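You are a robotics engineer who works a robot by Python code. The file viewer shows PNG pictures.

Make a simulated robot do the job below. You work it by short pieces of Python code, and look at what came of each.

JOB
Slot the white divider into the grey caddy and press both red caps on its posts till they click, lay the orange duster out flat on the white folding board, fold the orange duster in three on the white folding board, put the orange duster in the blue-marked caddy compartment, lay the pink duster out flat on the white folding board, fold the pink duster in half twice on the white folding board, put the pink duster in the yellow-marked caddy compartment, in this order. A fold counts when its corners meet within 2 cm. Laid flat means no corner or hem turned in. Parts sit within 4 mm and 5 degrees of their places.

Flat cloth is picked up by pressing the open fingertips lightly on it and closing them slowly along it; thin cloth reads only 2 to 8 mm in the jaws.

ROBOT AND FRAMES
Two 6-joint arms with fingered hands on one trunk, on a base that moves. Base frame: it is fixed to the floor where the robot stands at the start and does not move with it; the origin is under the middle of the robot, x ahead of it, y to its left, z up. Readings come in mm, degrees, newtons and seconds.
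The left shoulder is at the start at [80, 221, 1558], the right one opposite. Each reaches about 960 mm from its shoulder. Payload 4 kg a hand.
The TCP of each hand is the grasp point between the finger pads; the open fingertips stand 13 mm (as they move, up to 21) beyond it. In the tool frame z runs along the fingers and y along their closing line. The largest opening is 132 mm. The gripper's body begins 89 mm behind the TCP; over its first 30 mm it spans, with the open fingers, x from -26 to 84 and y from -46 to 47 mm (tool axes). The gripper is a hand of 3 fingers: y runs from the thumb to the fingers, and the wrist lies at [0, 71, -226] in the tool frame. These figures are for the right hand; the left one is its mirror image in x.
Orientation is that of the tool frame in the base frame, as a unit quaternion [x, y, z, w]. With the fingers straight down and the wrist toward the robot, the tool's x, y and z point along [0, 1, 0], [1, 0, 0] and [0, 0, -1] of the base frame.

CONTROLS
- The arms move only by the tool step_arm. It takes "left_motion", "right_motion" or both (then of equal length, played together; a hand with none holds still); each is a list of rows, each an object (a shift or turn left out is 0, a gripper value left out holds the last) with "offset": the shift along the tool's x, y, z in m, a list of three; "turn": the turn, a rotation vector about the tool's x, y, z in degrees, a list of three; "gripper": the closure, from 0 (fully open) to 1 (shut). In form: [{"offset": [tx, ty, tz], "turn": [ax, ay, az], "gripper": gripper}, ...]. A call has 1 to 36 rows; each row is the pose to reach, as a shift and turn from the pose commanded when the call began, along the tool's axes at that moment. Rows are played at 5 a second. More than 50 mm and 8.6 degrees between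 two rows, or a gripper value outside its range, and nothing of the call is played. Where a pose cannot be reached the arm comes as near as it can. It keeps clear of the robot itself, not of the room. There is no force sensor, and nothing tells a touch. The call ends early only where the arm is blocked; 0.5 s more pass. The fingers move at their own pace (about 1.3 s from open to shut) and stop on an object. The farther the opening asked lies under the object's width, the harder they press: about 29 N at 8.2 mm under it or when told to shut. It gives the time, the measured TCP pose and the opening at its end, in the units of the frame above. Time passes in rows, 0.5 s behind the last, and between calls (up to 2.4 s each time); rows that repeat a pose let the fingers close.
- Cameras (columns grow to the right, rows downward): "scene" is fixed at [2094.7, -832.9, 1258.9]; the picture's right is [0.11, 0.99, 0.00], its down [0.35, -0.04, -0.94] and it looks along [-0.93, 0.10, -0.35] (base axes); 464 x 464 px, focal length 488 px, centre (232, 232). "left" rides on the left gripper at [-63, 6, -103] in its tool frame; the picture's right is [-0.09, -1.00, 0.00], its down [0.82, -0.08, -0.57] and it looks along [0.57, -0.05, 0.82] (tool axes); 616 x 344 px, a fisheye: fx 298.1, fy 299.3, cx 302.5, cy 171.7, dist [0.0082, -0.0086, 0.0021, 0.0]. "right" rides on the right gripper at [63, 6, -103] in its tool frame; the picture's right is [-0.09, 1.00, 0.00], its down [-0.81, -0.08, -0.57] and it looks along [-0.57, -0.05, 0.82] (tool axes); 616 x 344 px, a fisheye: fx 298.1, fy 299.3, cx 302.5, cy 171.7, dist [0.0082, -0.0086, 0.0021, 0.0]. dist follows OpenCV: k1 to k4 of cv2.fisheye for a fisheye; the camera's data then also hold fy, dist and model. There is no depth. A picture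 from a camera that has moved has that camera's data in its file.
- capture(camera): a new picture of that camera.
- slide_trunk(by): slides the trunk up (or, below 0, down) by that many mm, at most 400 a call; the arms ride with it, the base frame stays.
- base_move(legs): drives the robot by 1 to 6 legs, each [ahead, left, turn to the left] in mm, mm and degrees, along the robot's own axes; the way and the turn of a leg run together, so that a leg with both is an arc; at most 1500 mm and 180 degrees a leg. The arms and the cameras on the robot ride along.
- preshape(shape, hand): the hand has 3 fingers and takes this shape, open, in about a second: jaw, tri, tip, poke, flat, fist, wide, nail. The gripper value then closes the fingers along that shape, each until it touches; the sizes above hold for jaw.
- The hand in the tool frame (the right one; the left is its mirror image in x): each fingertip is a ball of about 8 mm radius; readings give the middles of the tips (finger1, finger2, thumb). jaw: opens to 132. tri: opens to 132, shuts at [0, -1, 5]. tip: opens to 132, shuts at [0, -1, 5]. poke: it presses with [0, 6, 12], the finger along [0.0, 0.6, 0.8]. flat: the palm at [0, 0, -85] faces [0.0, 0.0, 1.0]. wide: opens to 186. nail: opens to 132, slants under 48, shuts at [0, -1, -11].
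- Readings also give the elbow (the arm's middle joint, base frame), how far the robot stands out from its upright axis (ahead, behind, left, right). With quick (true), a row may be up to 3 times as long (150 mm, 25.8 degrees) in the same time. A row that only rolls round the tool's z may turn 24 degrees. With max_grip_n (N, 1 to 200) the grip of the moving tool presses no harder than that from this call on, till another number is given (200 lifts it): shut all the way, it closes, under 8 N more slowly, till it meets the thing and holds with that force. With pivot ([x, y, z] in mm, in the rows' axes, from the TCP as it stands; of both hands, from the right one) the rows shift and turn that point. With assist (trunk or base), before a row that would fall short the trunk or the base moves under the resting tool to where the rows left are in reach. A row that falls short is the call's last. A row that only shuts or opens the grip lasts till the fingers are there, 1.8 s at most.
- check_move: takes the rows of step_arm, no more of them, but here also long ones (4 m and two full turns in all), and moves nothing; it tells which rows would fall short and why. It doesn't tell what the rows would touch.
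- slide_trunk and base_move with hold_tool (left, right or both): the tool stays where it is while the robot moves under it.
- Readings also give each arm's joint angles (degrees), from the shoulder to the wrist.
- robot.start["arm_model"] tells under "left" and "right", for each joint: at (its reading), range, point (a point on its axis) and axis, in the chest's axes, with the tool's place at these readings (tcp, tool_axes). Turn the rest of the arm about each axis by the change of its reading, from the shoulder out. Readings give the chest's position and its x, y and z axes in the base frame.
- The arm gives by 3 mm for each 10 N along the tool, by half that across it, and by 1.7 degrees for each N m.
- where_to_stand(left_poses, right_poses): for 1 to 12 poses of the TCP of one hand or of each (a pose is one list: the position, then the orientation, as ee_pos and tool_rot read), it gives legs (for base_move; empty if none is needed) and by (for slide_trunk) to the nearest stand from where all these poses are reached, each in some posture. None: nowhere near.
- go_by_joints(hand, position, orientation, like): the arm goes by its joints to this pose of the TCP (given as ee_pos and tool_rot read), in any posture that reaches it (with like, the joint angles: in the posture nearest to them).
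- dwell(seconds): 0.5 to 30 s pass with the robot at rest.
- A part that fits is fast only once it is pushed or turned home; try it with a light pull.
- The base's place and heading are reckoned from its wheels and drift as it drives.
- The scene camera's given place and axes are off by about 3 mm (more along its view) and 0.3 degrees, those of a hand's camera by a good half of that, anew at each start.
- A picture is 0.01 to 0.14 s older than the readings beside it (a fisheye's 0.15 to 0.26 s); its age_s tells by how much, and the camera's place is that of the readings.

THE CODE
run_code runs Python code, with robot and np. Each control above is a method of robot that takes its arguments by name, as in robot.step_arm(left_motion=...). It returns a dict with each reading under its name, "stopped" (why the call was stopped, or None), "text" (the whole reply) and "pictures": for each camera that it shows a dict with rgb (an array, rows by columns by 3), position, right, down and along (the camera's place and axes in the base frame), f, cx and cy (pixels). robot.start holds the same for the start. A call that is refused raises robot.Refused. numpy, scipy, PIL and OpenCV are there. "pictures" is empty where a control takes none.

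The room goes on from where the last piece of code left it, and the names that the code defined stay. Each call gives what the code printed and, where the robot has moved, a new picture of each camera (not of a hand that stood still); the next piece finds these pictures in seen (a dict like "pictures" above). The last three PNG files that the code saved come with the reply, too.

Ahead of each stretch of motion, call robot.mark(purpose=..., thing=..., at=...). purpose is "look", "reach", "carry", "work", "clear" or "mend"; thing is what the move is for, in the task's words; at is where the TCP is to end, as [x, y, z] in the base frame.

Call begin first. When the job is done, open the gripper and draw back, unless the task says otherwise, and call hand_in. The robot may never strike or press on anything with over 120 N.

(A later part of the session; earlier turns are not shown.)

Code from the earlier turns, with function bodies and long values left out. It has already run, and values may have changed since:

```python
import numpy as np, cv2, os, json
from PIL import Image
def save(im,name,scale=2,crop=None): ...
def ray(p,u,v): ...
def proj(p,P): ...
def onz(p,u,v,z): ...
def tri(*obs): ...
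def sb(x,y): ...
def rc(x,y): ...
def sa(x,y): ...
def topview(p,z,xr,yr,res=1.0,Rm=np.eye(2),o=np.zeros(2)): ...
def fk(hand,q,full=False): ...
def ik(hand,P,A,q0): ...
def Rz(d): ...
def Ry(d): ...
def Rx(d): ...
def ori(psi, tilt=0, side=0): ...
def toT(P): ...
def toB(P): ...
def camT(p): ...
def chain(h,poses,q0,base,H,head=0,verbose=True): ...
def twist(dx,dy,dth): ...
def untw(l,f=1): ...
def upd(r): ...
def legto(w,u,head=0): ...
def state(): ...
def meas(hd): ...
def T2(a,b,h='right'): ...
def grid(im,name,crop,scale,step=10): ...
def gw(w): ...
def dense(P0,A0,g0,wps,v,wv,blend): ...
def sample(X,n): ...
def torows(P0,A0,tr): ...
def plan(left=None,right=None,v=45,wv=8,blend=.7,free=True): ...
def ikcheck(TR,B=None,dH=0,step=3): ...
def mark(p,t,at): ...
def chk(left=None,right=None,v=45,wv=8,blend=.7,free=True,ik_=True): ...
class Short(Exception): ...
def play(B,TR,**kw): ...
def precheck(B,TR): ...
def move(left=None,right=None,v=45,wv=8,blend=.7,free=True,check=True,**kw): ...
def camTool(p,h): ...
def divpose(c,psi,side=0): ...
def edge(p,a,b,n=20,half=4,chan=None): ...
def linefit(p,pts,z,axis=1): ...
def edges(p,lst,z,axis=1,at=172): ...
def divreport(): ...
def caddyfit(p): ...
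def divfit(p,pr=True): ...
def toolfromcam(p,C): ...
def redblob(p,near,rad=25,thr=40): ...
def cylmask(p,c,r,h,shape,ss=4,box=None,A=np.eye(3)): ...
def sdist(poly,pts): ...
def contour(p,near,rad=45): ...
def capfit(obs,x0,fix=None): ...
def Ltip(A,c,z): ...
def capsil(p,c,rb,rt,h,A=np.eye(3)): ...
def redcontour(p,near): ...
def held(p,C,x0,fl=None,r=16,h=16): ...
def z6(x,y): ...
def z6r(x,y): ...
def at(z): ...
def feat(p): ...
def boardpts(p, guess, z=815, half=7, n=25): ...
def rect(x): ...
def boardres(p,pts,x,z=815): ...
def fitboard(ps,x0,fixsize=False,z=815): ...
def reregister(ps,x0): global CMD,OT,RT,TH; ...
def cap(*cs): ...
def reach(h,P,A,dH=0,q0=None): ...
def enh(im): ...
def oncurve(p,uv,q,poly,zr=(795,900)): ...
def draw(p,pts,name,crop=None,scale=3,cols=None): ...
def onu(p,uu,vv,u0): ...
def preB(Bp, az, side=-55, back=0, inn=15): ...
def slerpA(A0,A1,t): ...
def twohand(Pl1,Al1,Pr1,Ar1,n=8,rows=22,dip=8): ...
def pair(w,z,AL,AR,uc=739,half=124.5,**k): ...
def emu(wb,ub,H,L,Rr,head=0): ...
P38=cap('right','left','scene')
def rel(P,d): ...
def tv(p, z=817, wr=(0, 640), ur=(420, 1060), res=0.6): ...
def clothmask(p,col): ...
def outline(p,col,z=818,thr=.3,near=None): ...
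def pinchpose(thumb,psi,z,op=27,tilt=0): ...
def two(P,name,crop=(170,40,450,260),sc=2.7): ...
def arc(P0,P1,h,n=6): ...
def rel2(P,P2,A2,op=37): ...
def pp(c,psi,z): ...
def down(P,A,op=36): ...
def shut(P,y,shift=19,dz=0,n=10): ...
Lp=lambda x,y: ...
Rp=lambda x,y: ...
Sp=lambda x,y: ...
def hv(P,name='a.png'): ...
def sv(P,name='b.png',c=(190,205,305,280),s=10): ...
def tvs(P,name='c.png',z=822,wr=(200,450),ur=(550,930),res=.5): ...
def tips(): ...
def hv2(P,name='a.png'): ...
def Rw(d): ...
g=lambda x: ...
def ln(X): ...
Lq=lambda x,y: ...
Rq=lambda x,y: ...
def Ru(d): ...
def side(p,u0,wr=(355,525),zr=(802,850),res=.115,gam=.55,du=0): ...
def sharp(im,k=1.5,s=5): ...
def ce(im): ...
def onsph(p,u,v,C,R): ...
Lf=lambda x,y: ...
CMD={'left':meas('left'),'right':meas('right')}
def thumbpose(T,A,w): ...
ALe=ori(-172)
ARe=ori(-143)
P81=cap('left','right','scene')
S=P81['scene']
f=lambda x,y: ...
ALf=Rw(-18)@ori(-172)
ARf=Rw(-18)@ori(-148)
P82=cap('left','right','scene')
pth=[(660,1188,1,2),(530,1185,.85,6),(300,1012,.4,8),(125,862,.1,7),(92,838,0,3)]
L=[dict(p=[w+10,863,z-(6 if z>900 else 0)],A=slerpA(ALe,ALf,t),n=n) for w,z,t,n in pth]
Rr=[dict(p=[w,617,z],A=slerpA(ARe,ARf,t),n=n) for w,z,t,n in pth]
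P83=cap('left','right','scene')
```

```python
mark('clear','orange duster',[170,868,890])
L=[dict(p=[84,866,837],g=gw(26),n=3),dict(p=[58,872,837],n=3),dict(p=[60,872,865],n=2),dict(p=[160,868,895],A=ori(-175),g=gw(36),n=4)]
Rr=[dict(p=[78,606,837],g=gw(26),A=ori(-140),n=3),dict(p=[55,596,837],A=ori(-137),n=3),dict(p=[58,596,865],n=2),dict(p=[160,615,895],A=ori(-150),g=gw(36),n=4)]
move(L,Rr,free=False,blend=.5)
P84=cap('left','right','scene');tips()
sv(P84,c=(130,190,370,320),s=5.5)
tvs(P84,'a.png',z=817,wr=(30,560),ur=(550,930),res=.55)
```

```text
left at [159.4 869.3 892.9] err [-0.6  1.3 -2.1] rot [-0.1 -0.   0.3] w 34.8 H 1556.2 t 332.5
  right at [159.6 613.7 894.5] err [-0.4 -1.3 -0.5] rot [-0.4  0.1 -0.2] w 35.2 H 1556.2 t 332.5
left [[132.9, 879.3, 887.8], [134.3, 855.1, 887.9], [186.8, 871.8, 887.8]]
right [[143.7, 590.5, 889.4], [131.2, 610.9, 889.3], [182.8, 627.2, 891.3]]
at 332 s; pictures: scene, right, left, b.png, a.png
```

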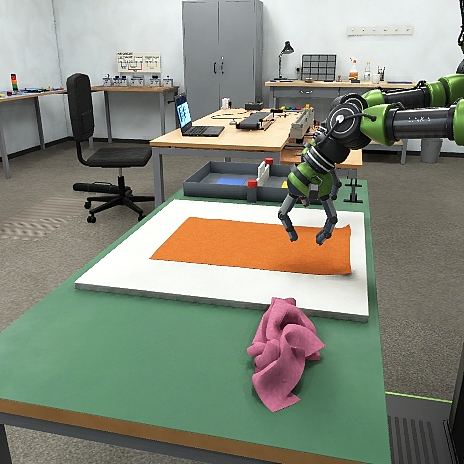

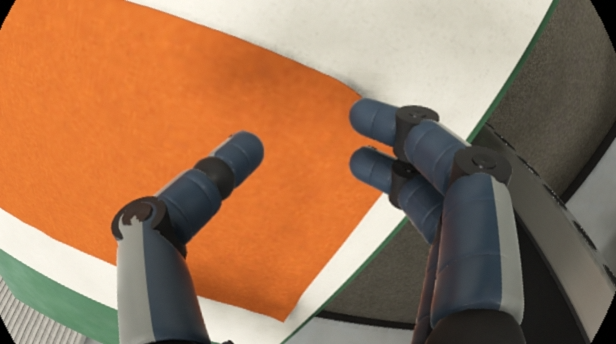

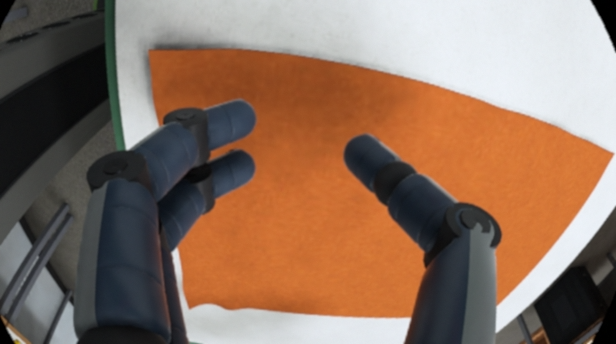

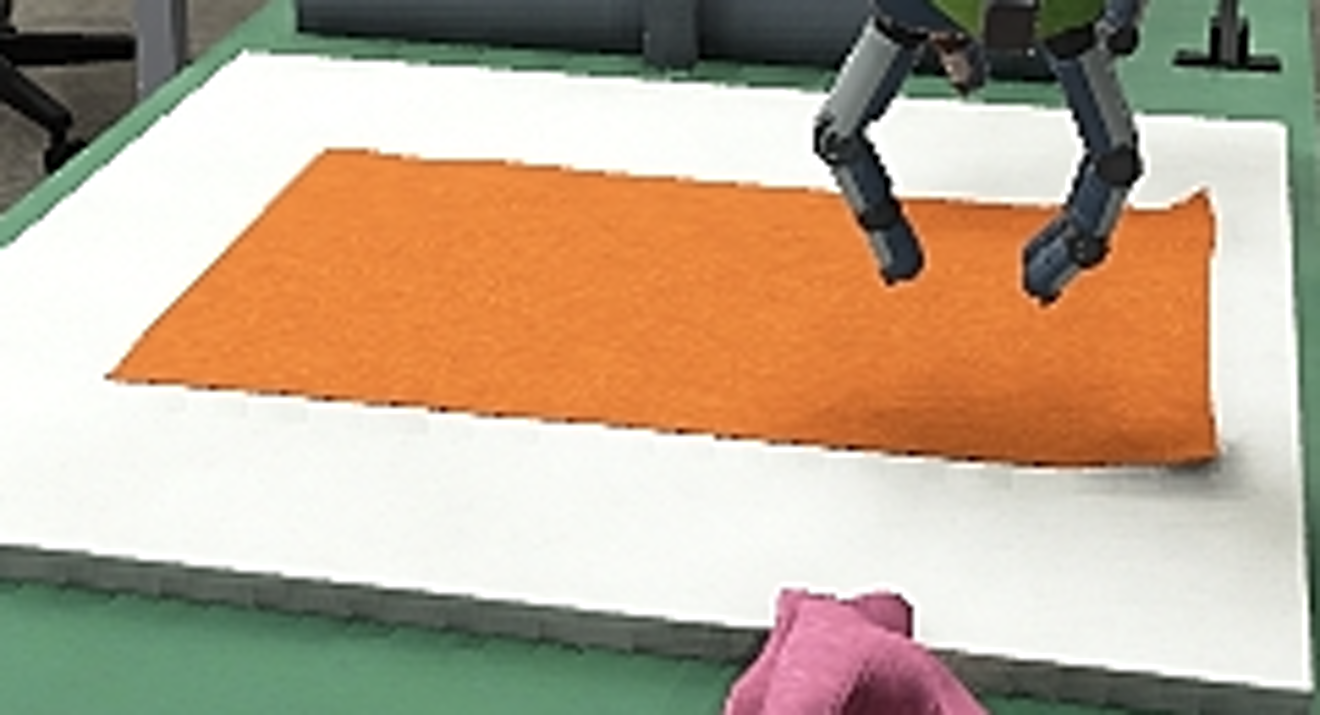

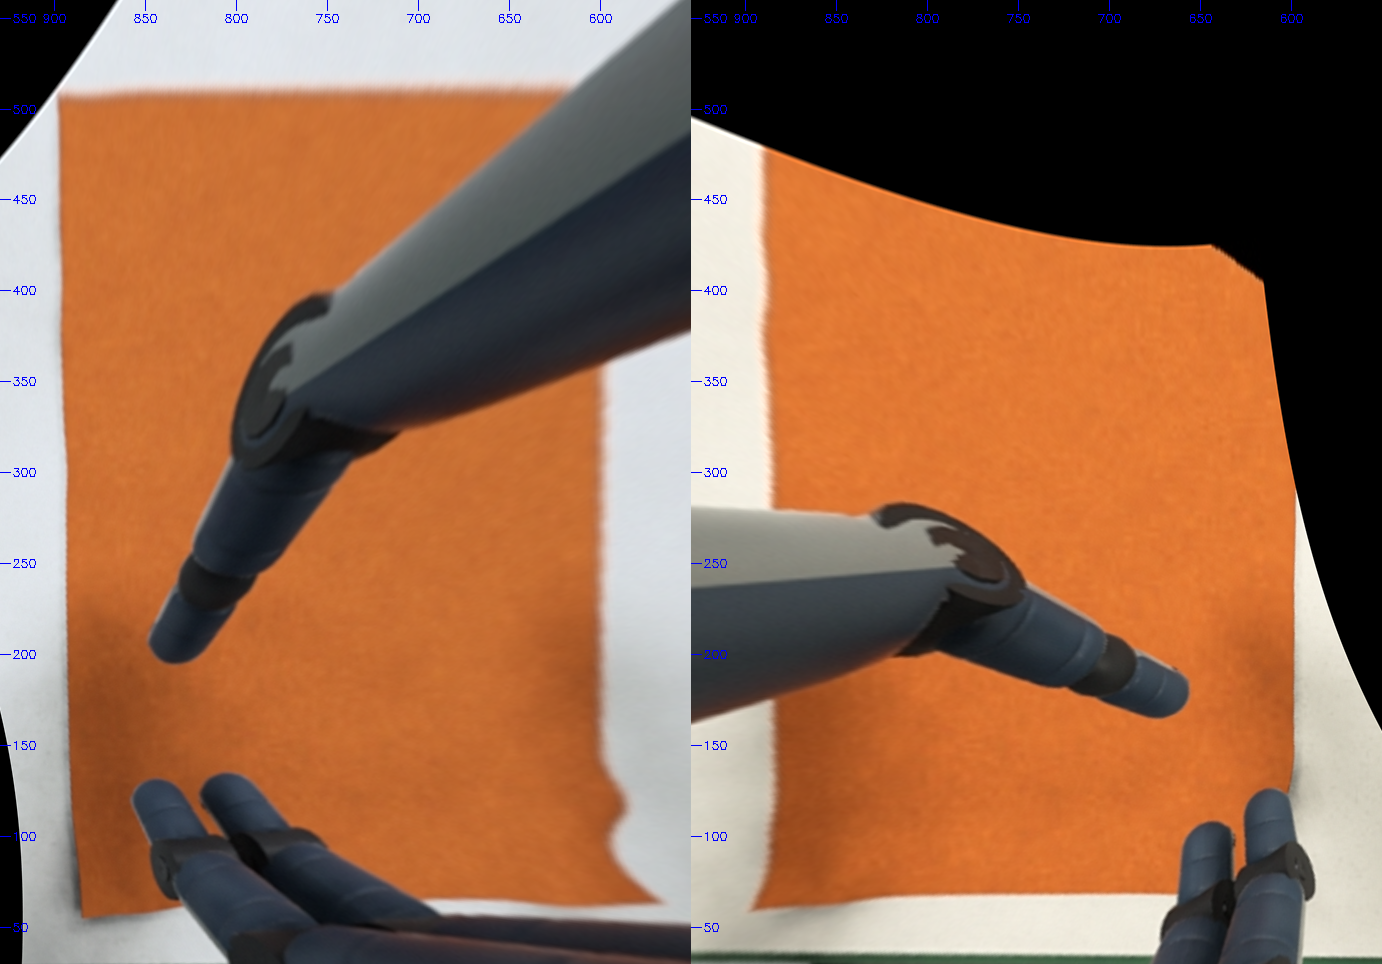

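```python
ALp=ori(-179);ARp=ori(-153)
print(reach('right',[214.5,628,828],ARp),reach('left',[214.5,868,828],ALp),reach('right',[497,628,842],ori(-160)),reach('left',[497,868,842],ALp))
mark('reach','orange duster',[214.5,868,828])
move([dict(p=[214.5,868,850],A=ALp,g=gw(31),n=3),dict(p=[214.5,868,828.5],v=8)],[dict(p=[214.5,627,850],A=ARp,g=gw(31),n=3),dict(p=[214.5,627,828.5],v=8)],blend=.5)
P85=cap('left','right','scene');tips();hv(P85)
tvs(P85,'b.png',z=817,wr=(30,330),ur=(550,930),res=.55)
```

```text
([-18.0, -13.0, 0.0, 87.0, 10.0, -35.0, 165.0], 0.0) ([-19.0, -14.0, 0.0, 88.0, -21.0, -38.0, -148.0], 0.0) ([-10.0, 42.0, 0.0, 12.0, 27.0, -14.0, 146.0], 10.3) ([-9.0, 42.0, 0.0, 12.0, -26.0, -15.0, -147.0], 7.7)
  left at [214.6 867.1 831.3] err [ 0.1 -0.9  2.8] rot [-0.   0.1 -0.5] w 31.0 H 1556.5 t 334.5
  right at [216.4 627.5 830.1] err [1.9 0.5 1.6] rot [0.  0.  0.4] w 31.8 H 1556.5 t 334.5
left [[191.0, 878.7, 825.9], [190.9, 855.0, 825.7], [239.6, 867.6, 827.4]]
right [[200.6, 606.3, 825.0], [189.5, 626.9, 825.6], [239.1, 639.6, 826.1]]
at 334 s; pictures: scene, right, left, a.png, b.png
```

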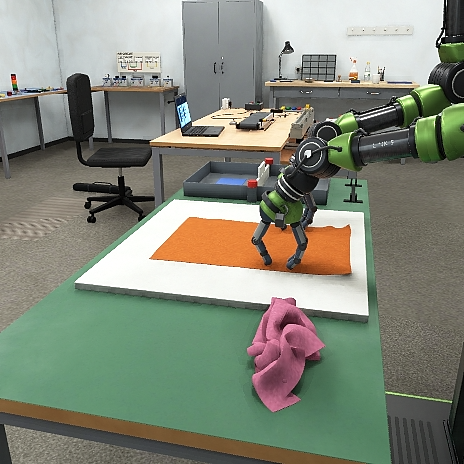

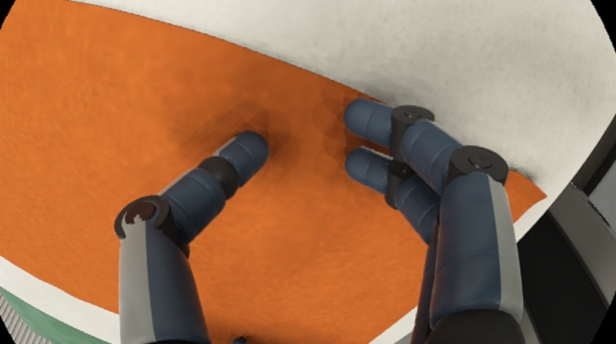

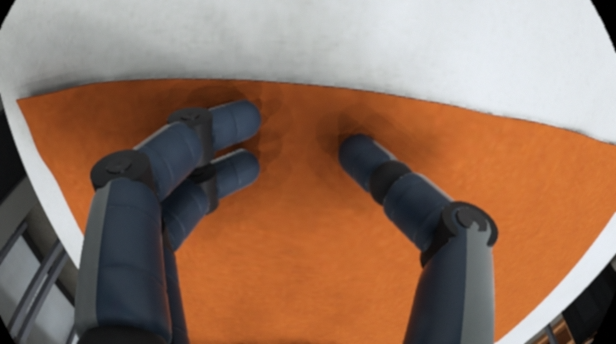

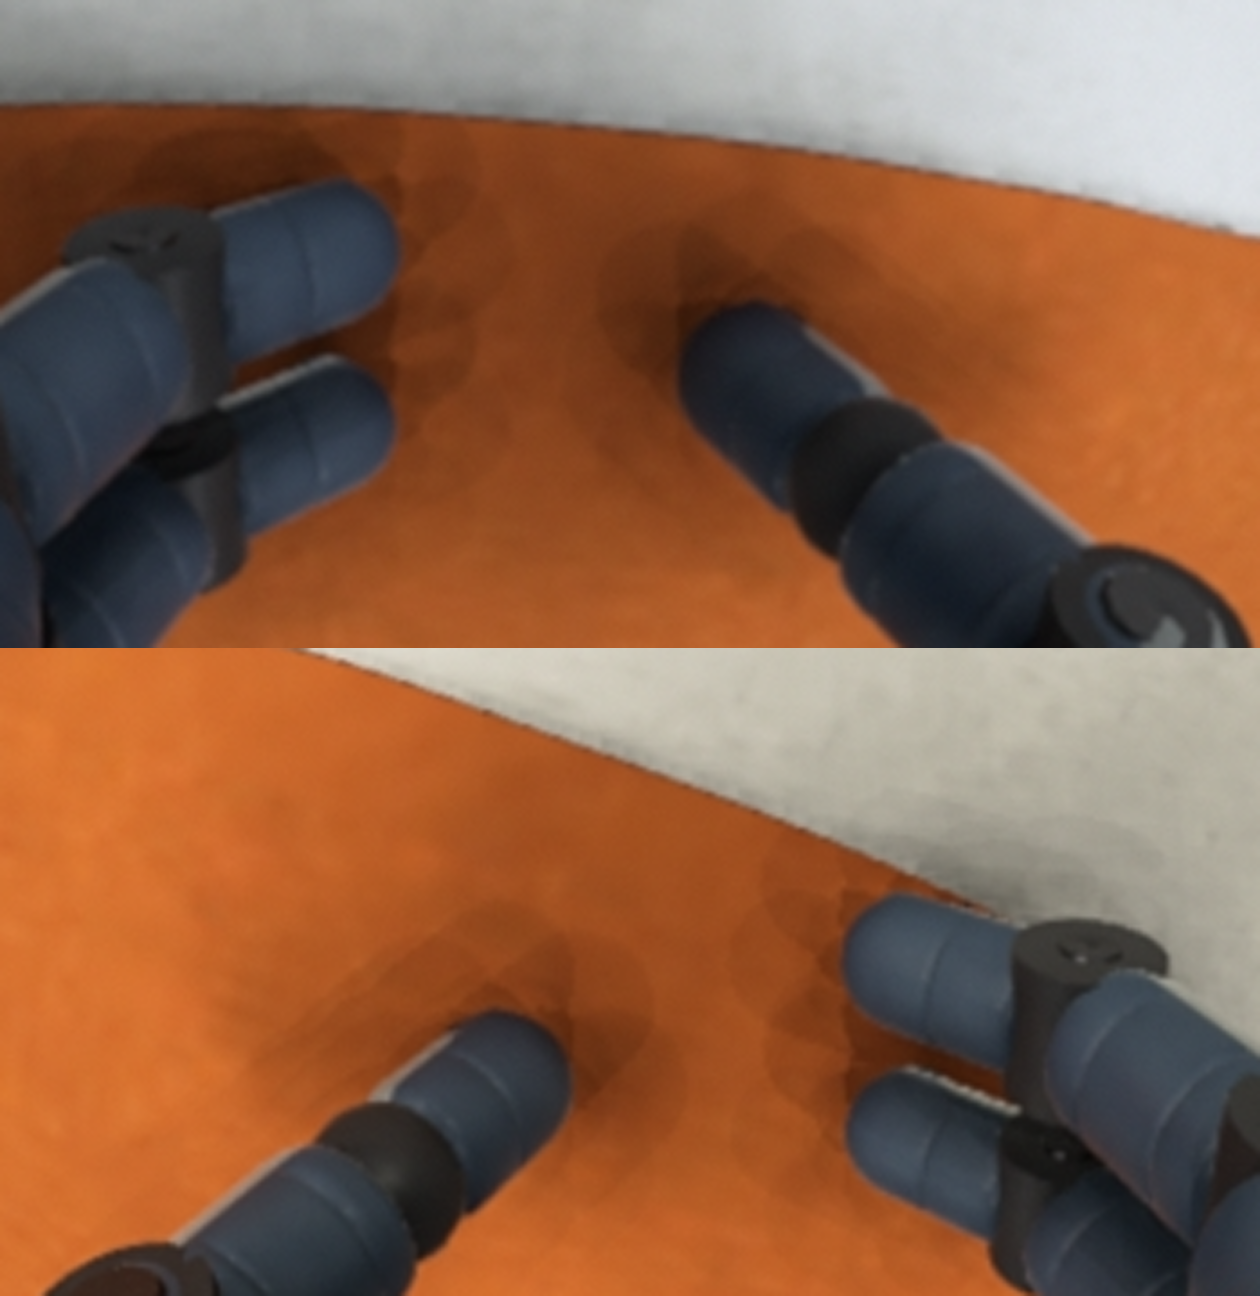

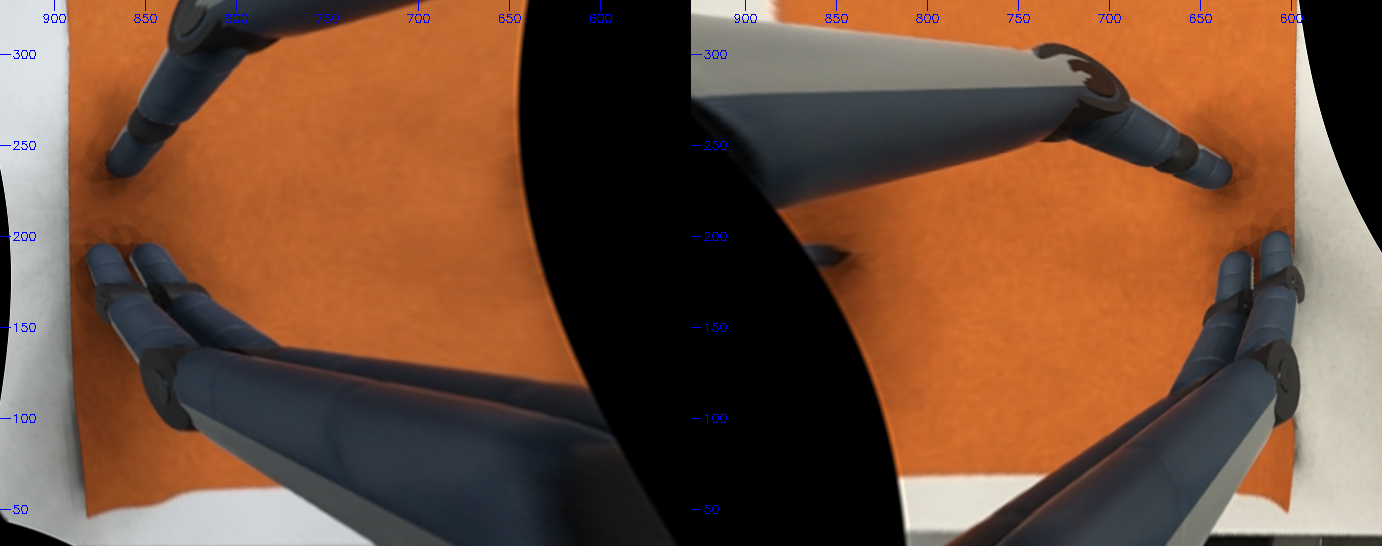

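```python
Pl,Al=CMD['left'];Pr,Ar=CMD['right']
mark('work','orange duster',Pl+[10,0,40])
Al2=Al@Rx(-2);Ar2=Ar@Rx(-1.2)
move([dict(A=Al2,n=1),dict(g=1,n=8),dict(n=3),dict(p=Pl+[8,0,35],n=3)],[dict(p=Pr+[0,0,-.7],A=Ar2,n=1),dict(g=1,n=8),dict(n=3),dict(p=Pr+[8,-2,35],n=3)],free=False,blend=.3)
P86=cap('left','right','scene');tips();hv2(P86)
sv(P86,c=(130,190,370,320),s=5.5)
tvs(P86,'c.png',z=817,wr=(30,560),ur=(550,930),res=.55)
```

```text
left at [224.3 868.3 865.1] err [1.8 0.3 1.6] rot [ 0.1 -0.2 -0.4] w 0.0 H 1557.2 t 339.6
  right at [224.2 625.7 863.6] err [1.7 0.7 0.1] rot [ 0.5 -0.1  0.2] w 0.0 H 1557.2 t 339.6
left [[223.0, 879.8, 861.3], [224.9, 856.0, 861.9], [221.9, 868.6, 864.0]]
right [[226.5, 612.7, 858.8], [215.0, 634.6, 858.1], [226.7, 627.0, 860.4]]
at 340 s; pictures: scene, right, left, a.png, b.png, c.png
```

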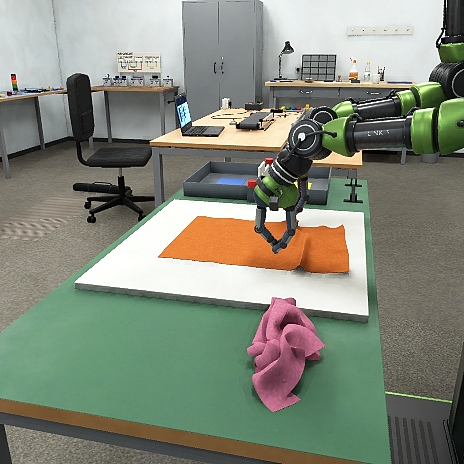

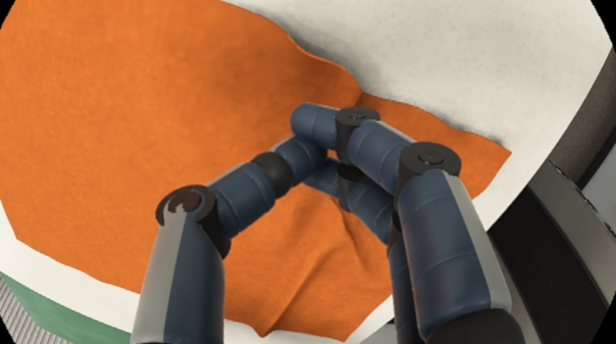

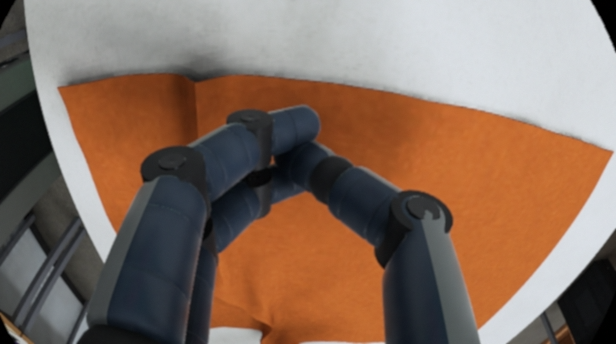

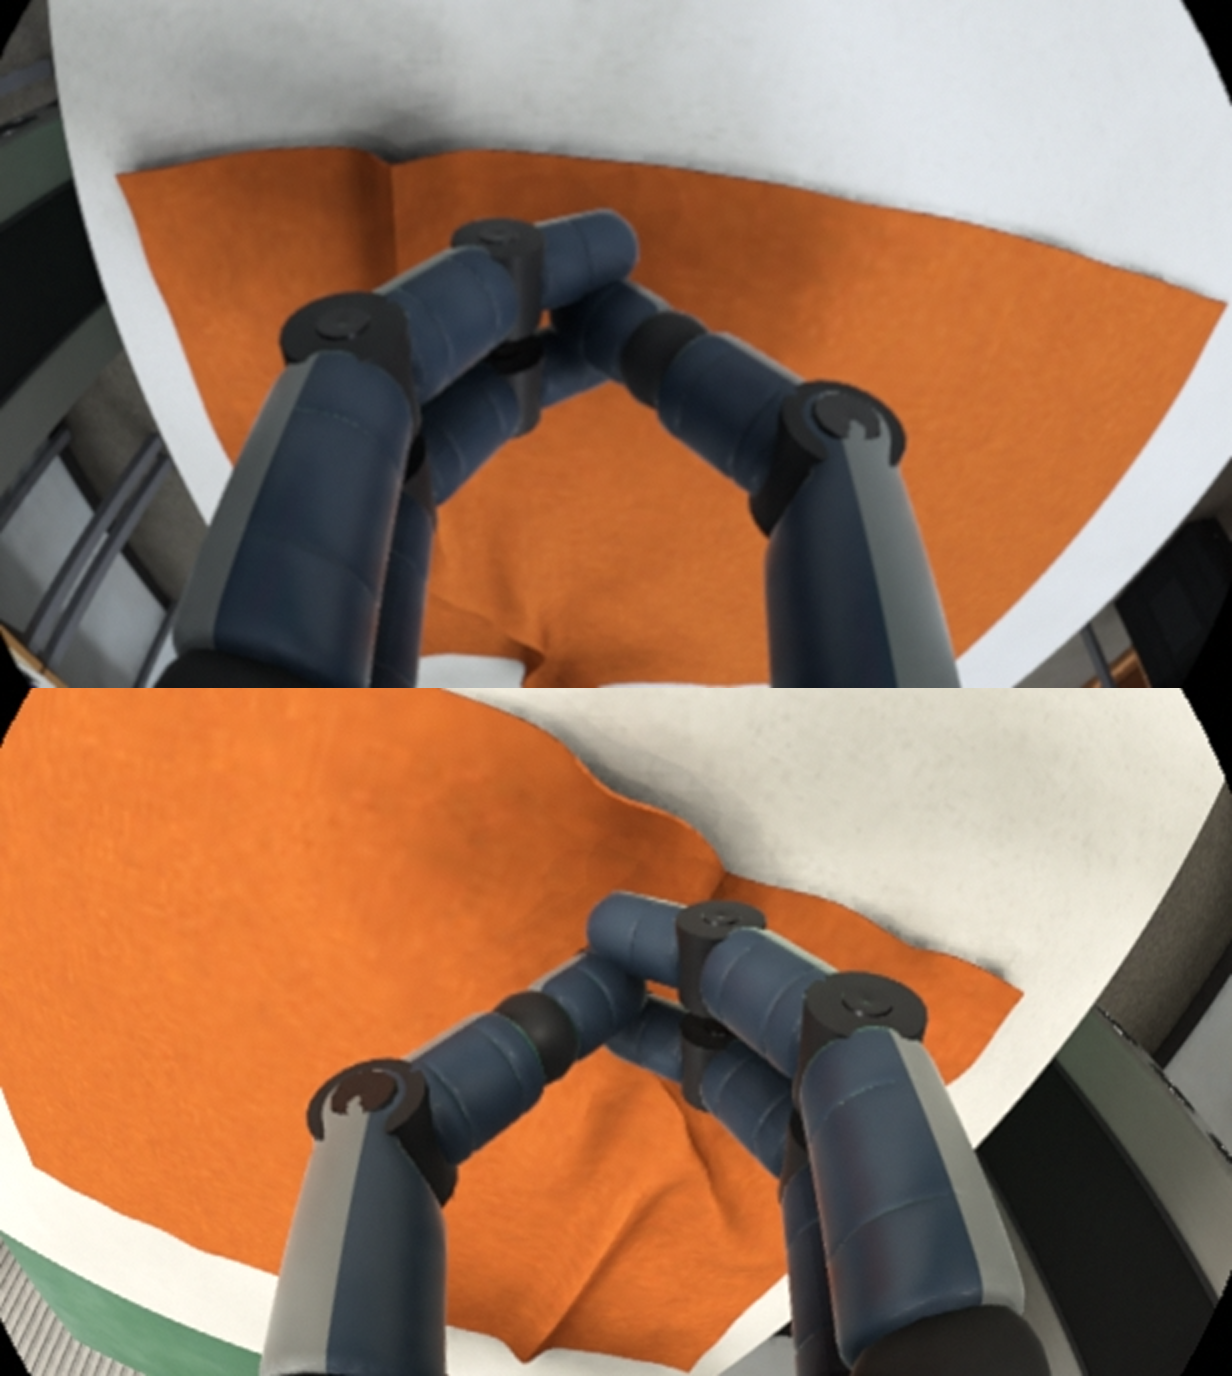

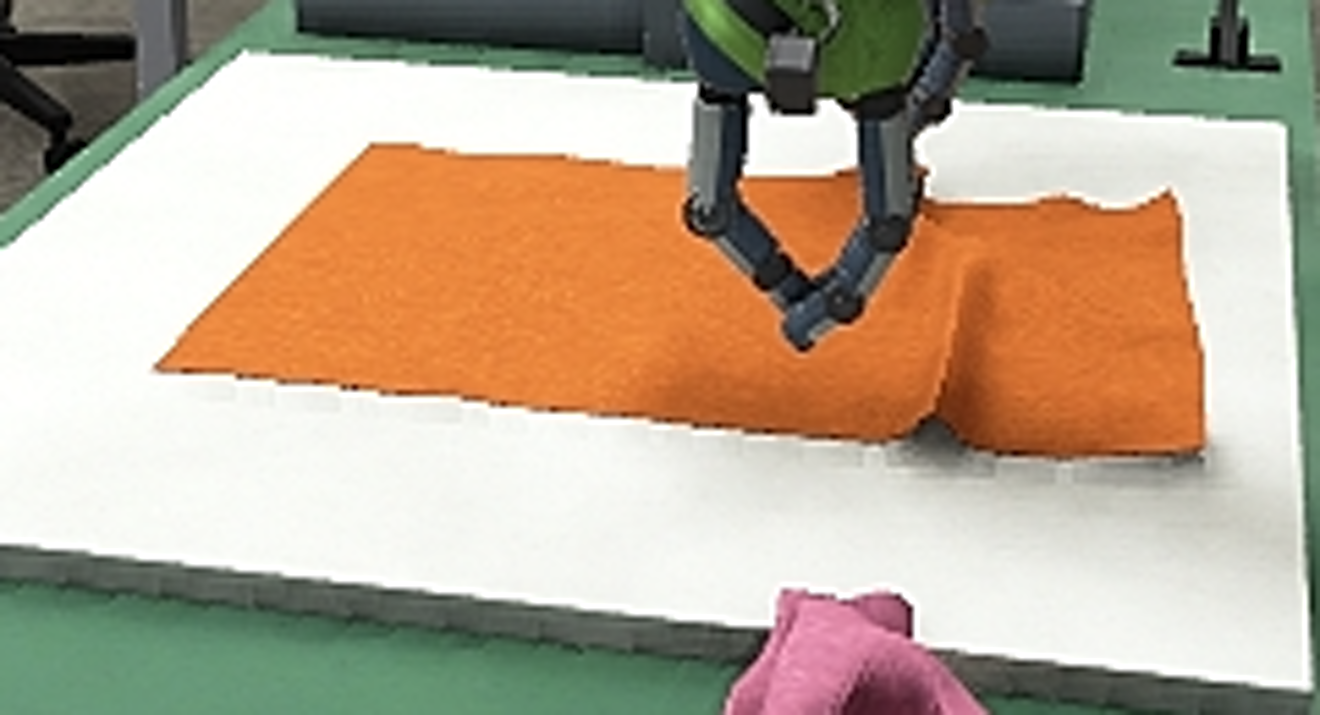

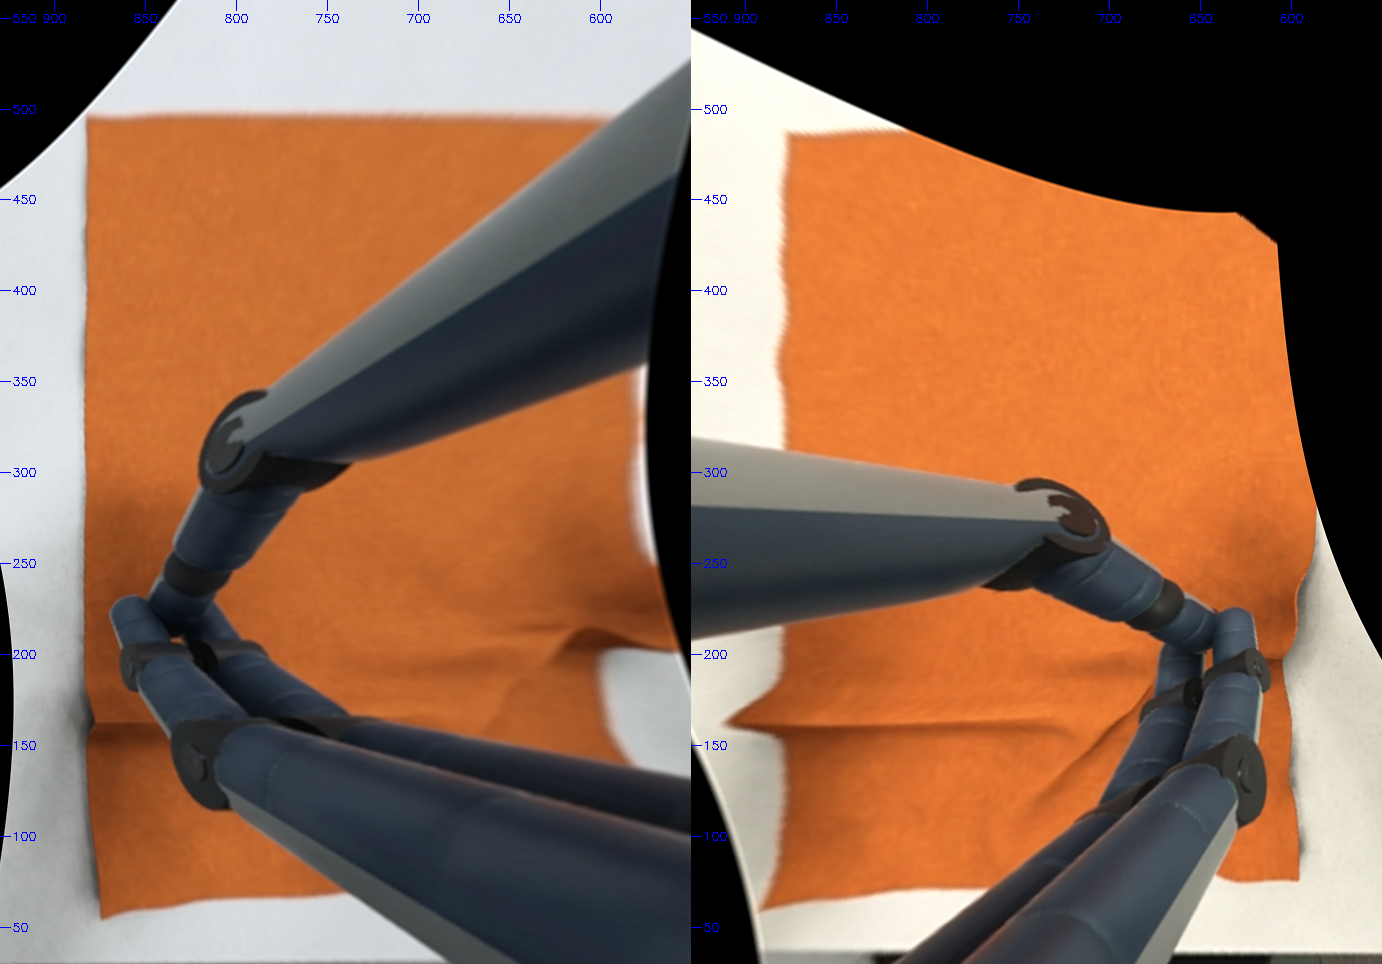

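```python
P=cap('left','right','scene')
print(type(P), P.keys() if hasattr(P,'keys') else len(P))
state()
import inspect
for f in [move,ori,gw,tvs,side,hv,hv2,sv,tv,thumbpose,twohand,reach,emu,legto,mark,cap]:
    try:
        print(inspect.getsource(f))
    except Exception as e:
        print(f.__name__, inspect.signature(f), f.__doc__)
```

```text
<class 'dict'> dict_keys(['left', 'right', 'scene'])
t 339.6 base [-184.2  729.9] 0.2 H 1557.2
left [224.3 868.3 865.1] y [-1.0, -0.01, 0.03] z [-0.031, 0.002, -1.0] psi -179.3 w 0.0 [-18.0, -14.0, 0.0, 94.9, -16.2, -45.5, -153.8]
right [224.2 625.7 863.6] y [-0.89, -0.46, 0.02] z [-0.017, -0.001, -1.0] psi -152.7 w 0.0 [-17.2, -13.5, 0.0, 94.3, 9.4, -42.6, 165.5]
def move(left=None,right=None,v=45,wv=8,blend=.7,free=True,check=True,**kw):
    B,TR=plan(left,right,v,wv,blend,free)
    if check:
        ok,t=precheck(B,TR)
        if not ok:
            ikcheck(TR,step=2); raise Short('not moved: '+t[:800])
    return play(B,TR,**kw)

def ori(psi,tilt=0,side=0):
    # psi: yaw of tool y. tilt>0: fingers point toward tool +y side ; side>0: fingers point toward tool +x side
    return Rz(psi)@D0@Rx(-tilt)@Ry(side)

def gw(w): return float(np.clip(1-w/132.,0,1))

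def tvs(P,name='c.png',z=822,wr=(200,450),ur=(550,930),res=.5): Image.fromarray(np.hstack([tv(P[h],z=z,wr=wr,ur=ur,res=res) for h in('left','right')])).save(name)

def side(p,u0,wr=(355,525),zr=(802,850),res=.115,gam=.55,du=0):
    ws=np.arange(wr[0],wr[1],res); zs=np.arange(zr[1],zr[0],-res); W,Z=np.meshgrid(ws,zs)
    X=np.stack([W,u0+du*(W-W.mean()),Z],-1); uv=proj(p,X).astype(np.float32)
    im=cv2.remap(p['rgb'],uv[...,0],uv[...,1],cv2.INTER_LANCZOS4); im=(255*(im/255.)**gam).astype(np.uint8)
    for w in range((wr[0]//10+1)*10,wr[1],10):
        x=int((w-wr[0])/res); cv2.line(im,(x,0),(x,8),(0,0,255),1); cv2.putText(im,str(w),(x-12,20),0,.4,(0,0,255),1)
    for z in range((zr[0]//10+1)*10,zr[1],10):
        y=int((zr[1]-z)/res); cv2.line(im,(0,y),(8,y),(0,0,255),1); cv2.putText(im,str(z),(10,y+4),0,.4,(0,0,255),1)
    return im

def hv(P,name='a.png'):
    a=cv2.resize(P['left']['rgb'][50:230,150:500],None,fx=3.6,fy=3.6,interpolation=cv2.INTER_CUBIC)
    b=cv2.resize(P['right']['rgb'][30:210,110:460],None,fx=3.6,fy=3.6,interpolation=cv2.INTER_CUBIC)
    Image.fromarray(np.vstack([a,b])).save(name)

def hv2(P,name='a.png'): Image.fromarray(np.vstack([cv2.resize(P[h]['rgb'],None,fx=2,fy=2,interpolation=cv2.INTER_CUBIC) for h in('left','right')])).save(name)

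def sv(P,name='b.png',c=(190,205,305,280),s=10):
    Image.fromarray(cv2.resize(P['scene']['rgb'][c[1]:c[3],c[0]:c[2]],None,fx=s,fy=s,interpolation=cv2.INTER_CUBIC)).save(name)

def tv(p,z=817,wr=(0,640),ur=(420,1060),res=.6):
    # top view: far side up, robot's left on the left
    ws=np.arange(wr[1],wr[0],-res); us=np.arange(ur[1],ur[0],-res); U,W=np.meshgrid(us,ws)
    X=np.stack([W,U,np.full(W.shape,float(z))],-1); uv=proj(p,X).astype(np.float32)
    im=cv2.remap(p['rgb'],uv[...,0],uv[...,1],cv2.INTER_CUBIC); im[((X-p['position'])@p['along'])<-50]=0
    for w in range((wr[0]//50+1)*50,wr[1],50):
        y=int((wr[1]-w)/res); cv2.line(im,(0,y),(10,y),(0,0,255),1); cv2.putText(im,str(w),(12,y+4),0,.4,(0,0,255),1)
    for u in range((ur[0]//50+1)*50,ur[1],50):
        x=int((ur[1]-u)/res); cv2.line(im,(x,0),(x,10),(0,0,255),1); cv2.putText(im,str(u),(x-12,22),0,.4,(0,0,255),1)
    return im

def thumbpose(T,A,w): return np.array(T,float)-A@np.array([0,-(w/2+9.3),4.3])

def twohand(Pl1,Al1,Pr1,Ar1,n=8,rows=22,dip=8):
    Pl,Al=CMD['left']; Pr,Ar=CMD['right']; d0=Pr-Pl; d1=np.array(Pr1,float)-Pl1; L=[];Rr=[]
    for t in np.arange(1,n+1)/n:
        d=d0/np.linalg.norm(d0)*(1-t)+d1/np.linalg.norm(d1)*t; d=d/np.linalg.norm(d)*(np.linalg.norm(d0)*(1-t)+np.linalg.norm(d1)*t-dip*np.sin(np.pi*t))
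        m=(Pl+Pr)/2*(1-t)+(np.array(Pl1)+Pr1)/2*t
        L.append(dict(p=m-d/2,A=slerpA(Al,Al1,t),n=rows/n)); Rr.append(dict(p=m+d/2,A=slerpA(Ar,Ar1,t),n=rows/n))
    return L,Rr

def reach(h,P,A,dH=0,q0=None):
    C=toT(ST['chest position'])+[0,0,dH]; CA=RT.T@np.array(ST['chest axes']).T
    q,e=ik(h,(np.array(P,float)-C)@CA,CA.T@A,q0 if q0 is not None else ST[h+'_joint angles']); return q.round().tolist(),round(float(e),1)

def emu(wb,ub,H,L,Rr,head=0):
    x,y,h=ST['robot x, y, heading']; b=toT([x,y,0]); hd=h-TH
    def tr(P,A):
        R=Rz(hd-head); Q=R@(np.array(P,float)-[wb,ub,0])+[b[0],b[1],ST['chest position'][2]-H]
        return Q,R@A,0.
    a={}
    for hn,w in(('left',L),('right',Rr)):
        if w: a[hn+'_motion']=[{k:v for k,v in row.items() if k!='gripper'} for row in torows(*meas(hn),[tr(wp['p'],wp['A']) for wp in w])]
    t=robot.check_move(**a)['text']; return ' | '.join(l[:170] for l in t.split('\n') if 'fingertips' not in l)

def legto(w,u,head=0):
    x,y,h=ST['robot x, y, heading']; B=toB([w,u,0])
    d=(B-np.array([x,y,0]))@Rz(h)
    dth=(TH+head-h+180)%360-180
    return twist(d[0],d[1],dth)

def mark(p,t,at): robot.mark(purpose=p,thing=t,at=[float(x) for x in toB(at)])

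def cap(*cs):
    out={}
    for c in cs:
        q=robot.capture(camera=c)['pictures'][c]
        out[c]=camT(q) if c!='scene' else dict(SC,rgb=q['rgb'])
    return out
at 342 s; pictures: none, as the robot has not moved
```

```python
hv2(P,'a.png')
sv(P,'b.png',c=(170,200,400,420),s=5)
Image.fromarray(np.hstack([tv(P[h],z=818,wr=(0,560),ur=(520,960),res=.7) for h in('left','right','scene')])).save('c.png')
```

```text
at 342 s; pictures: a.png, b.png, c.png
```

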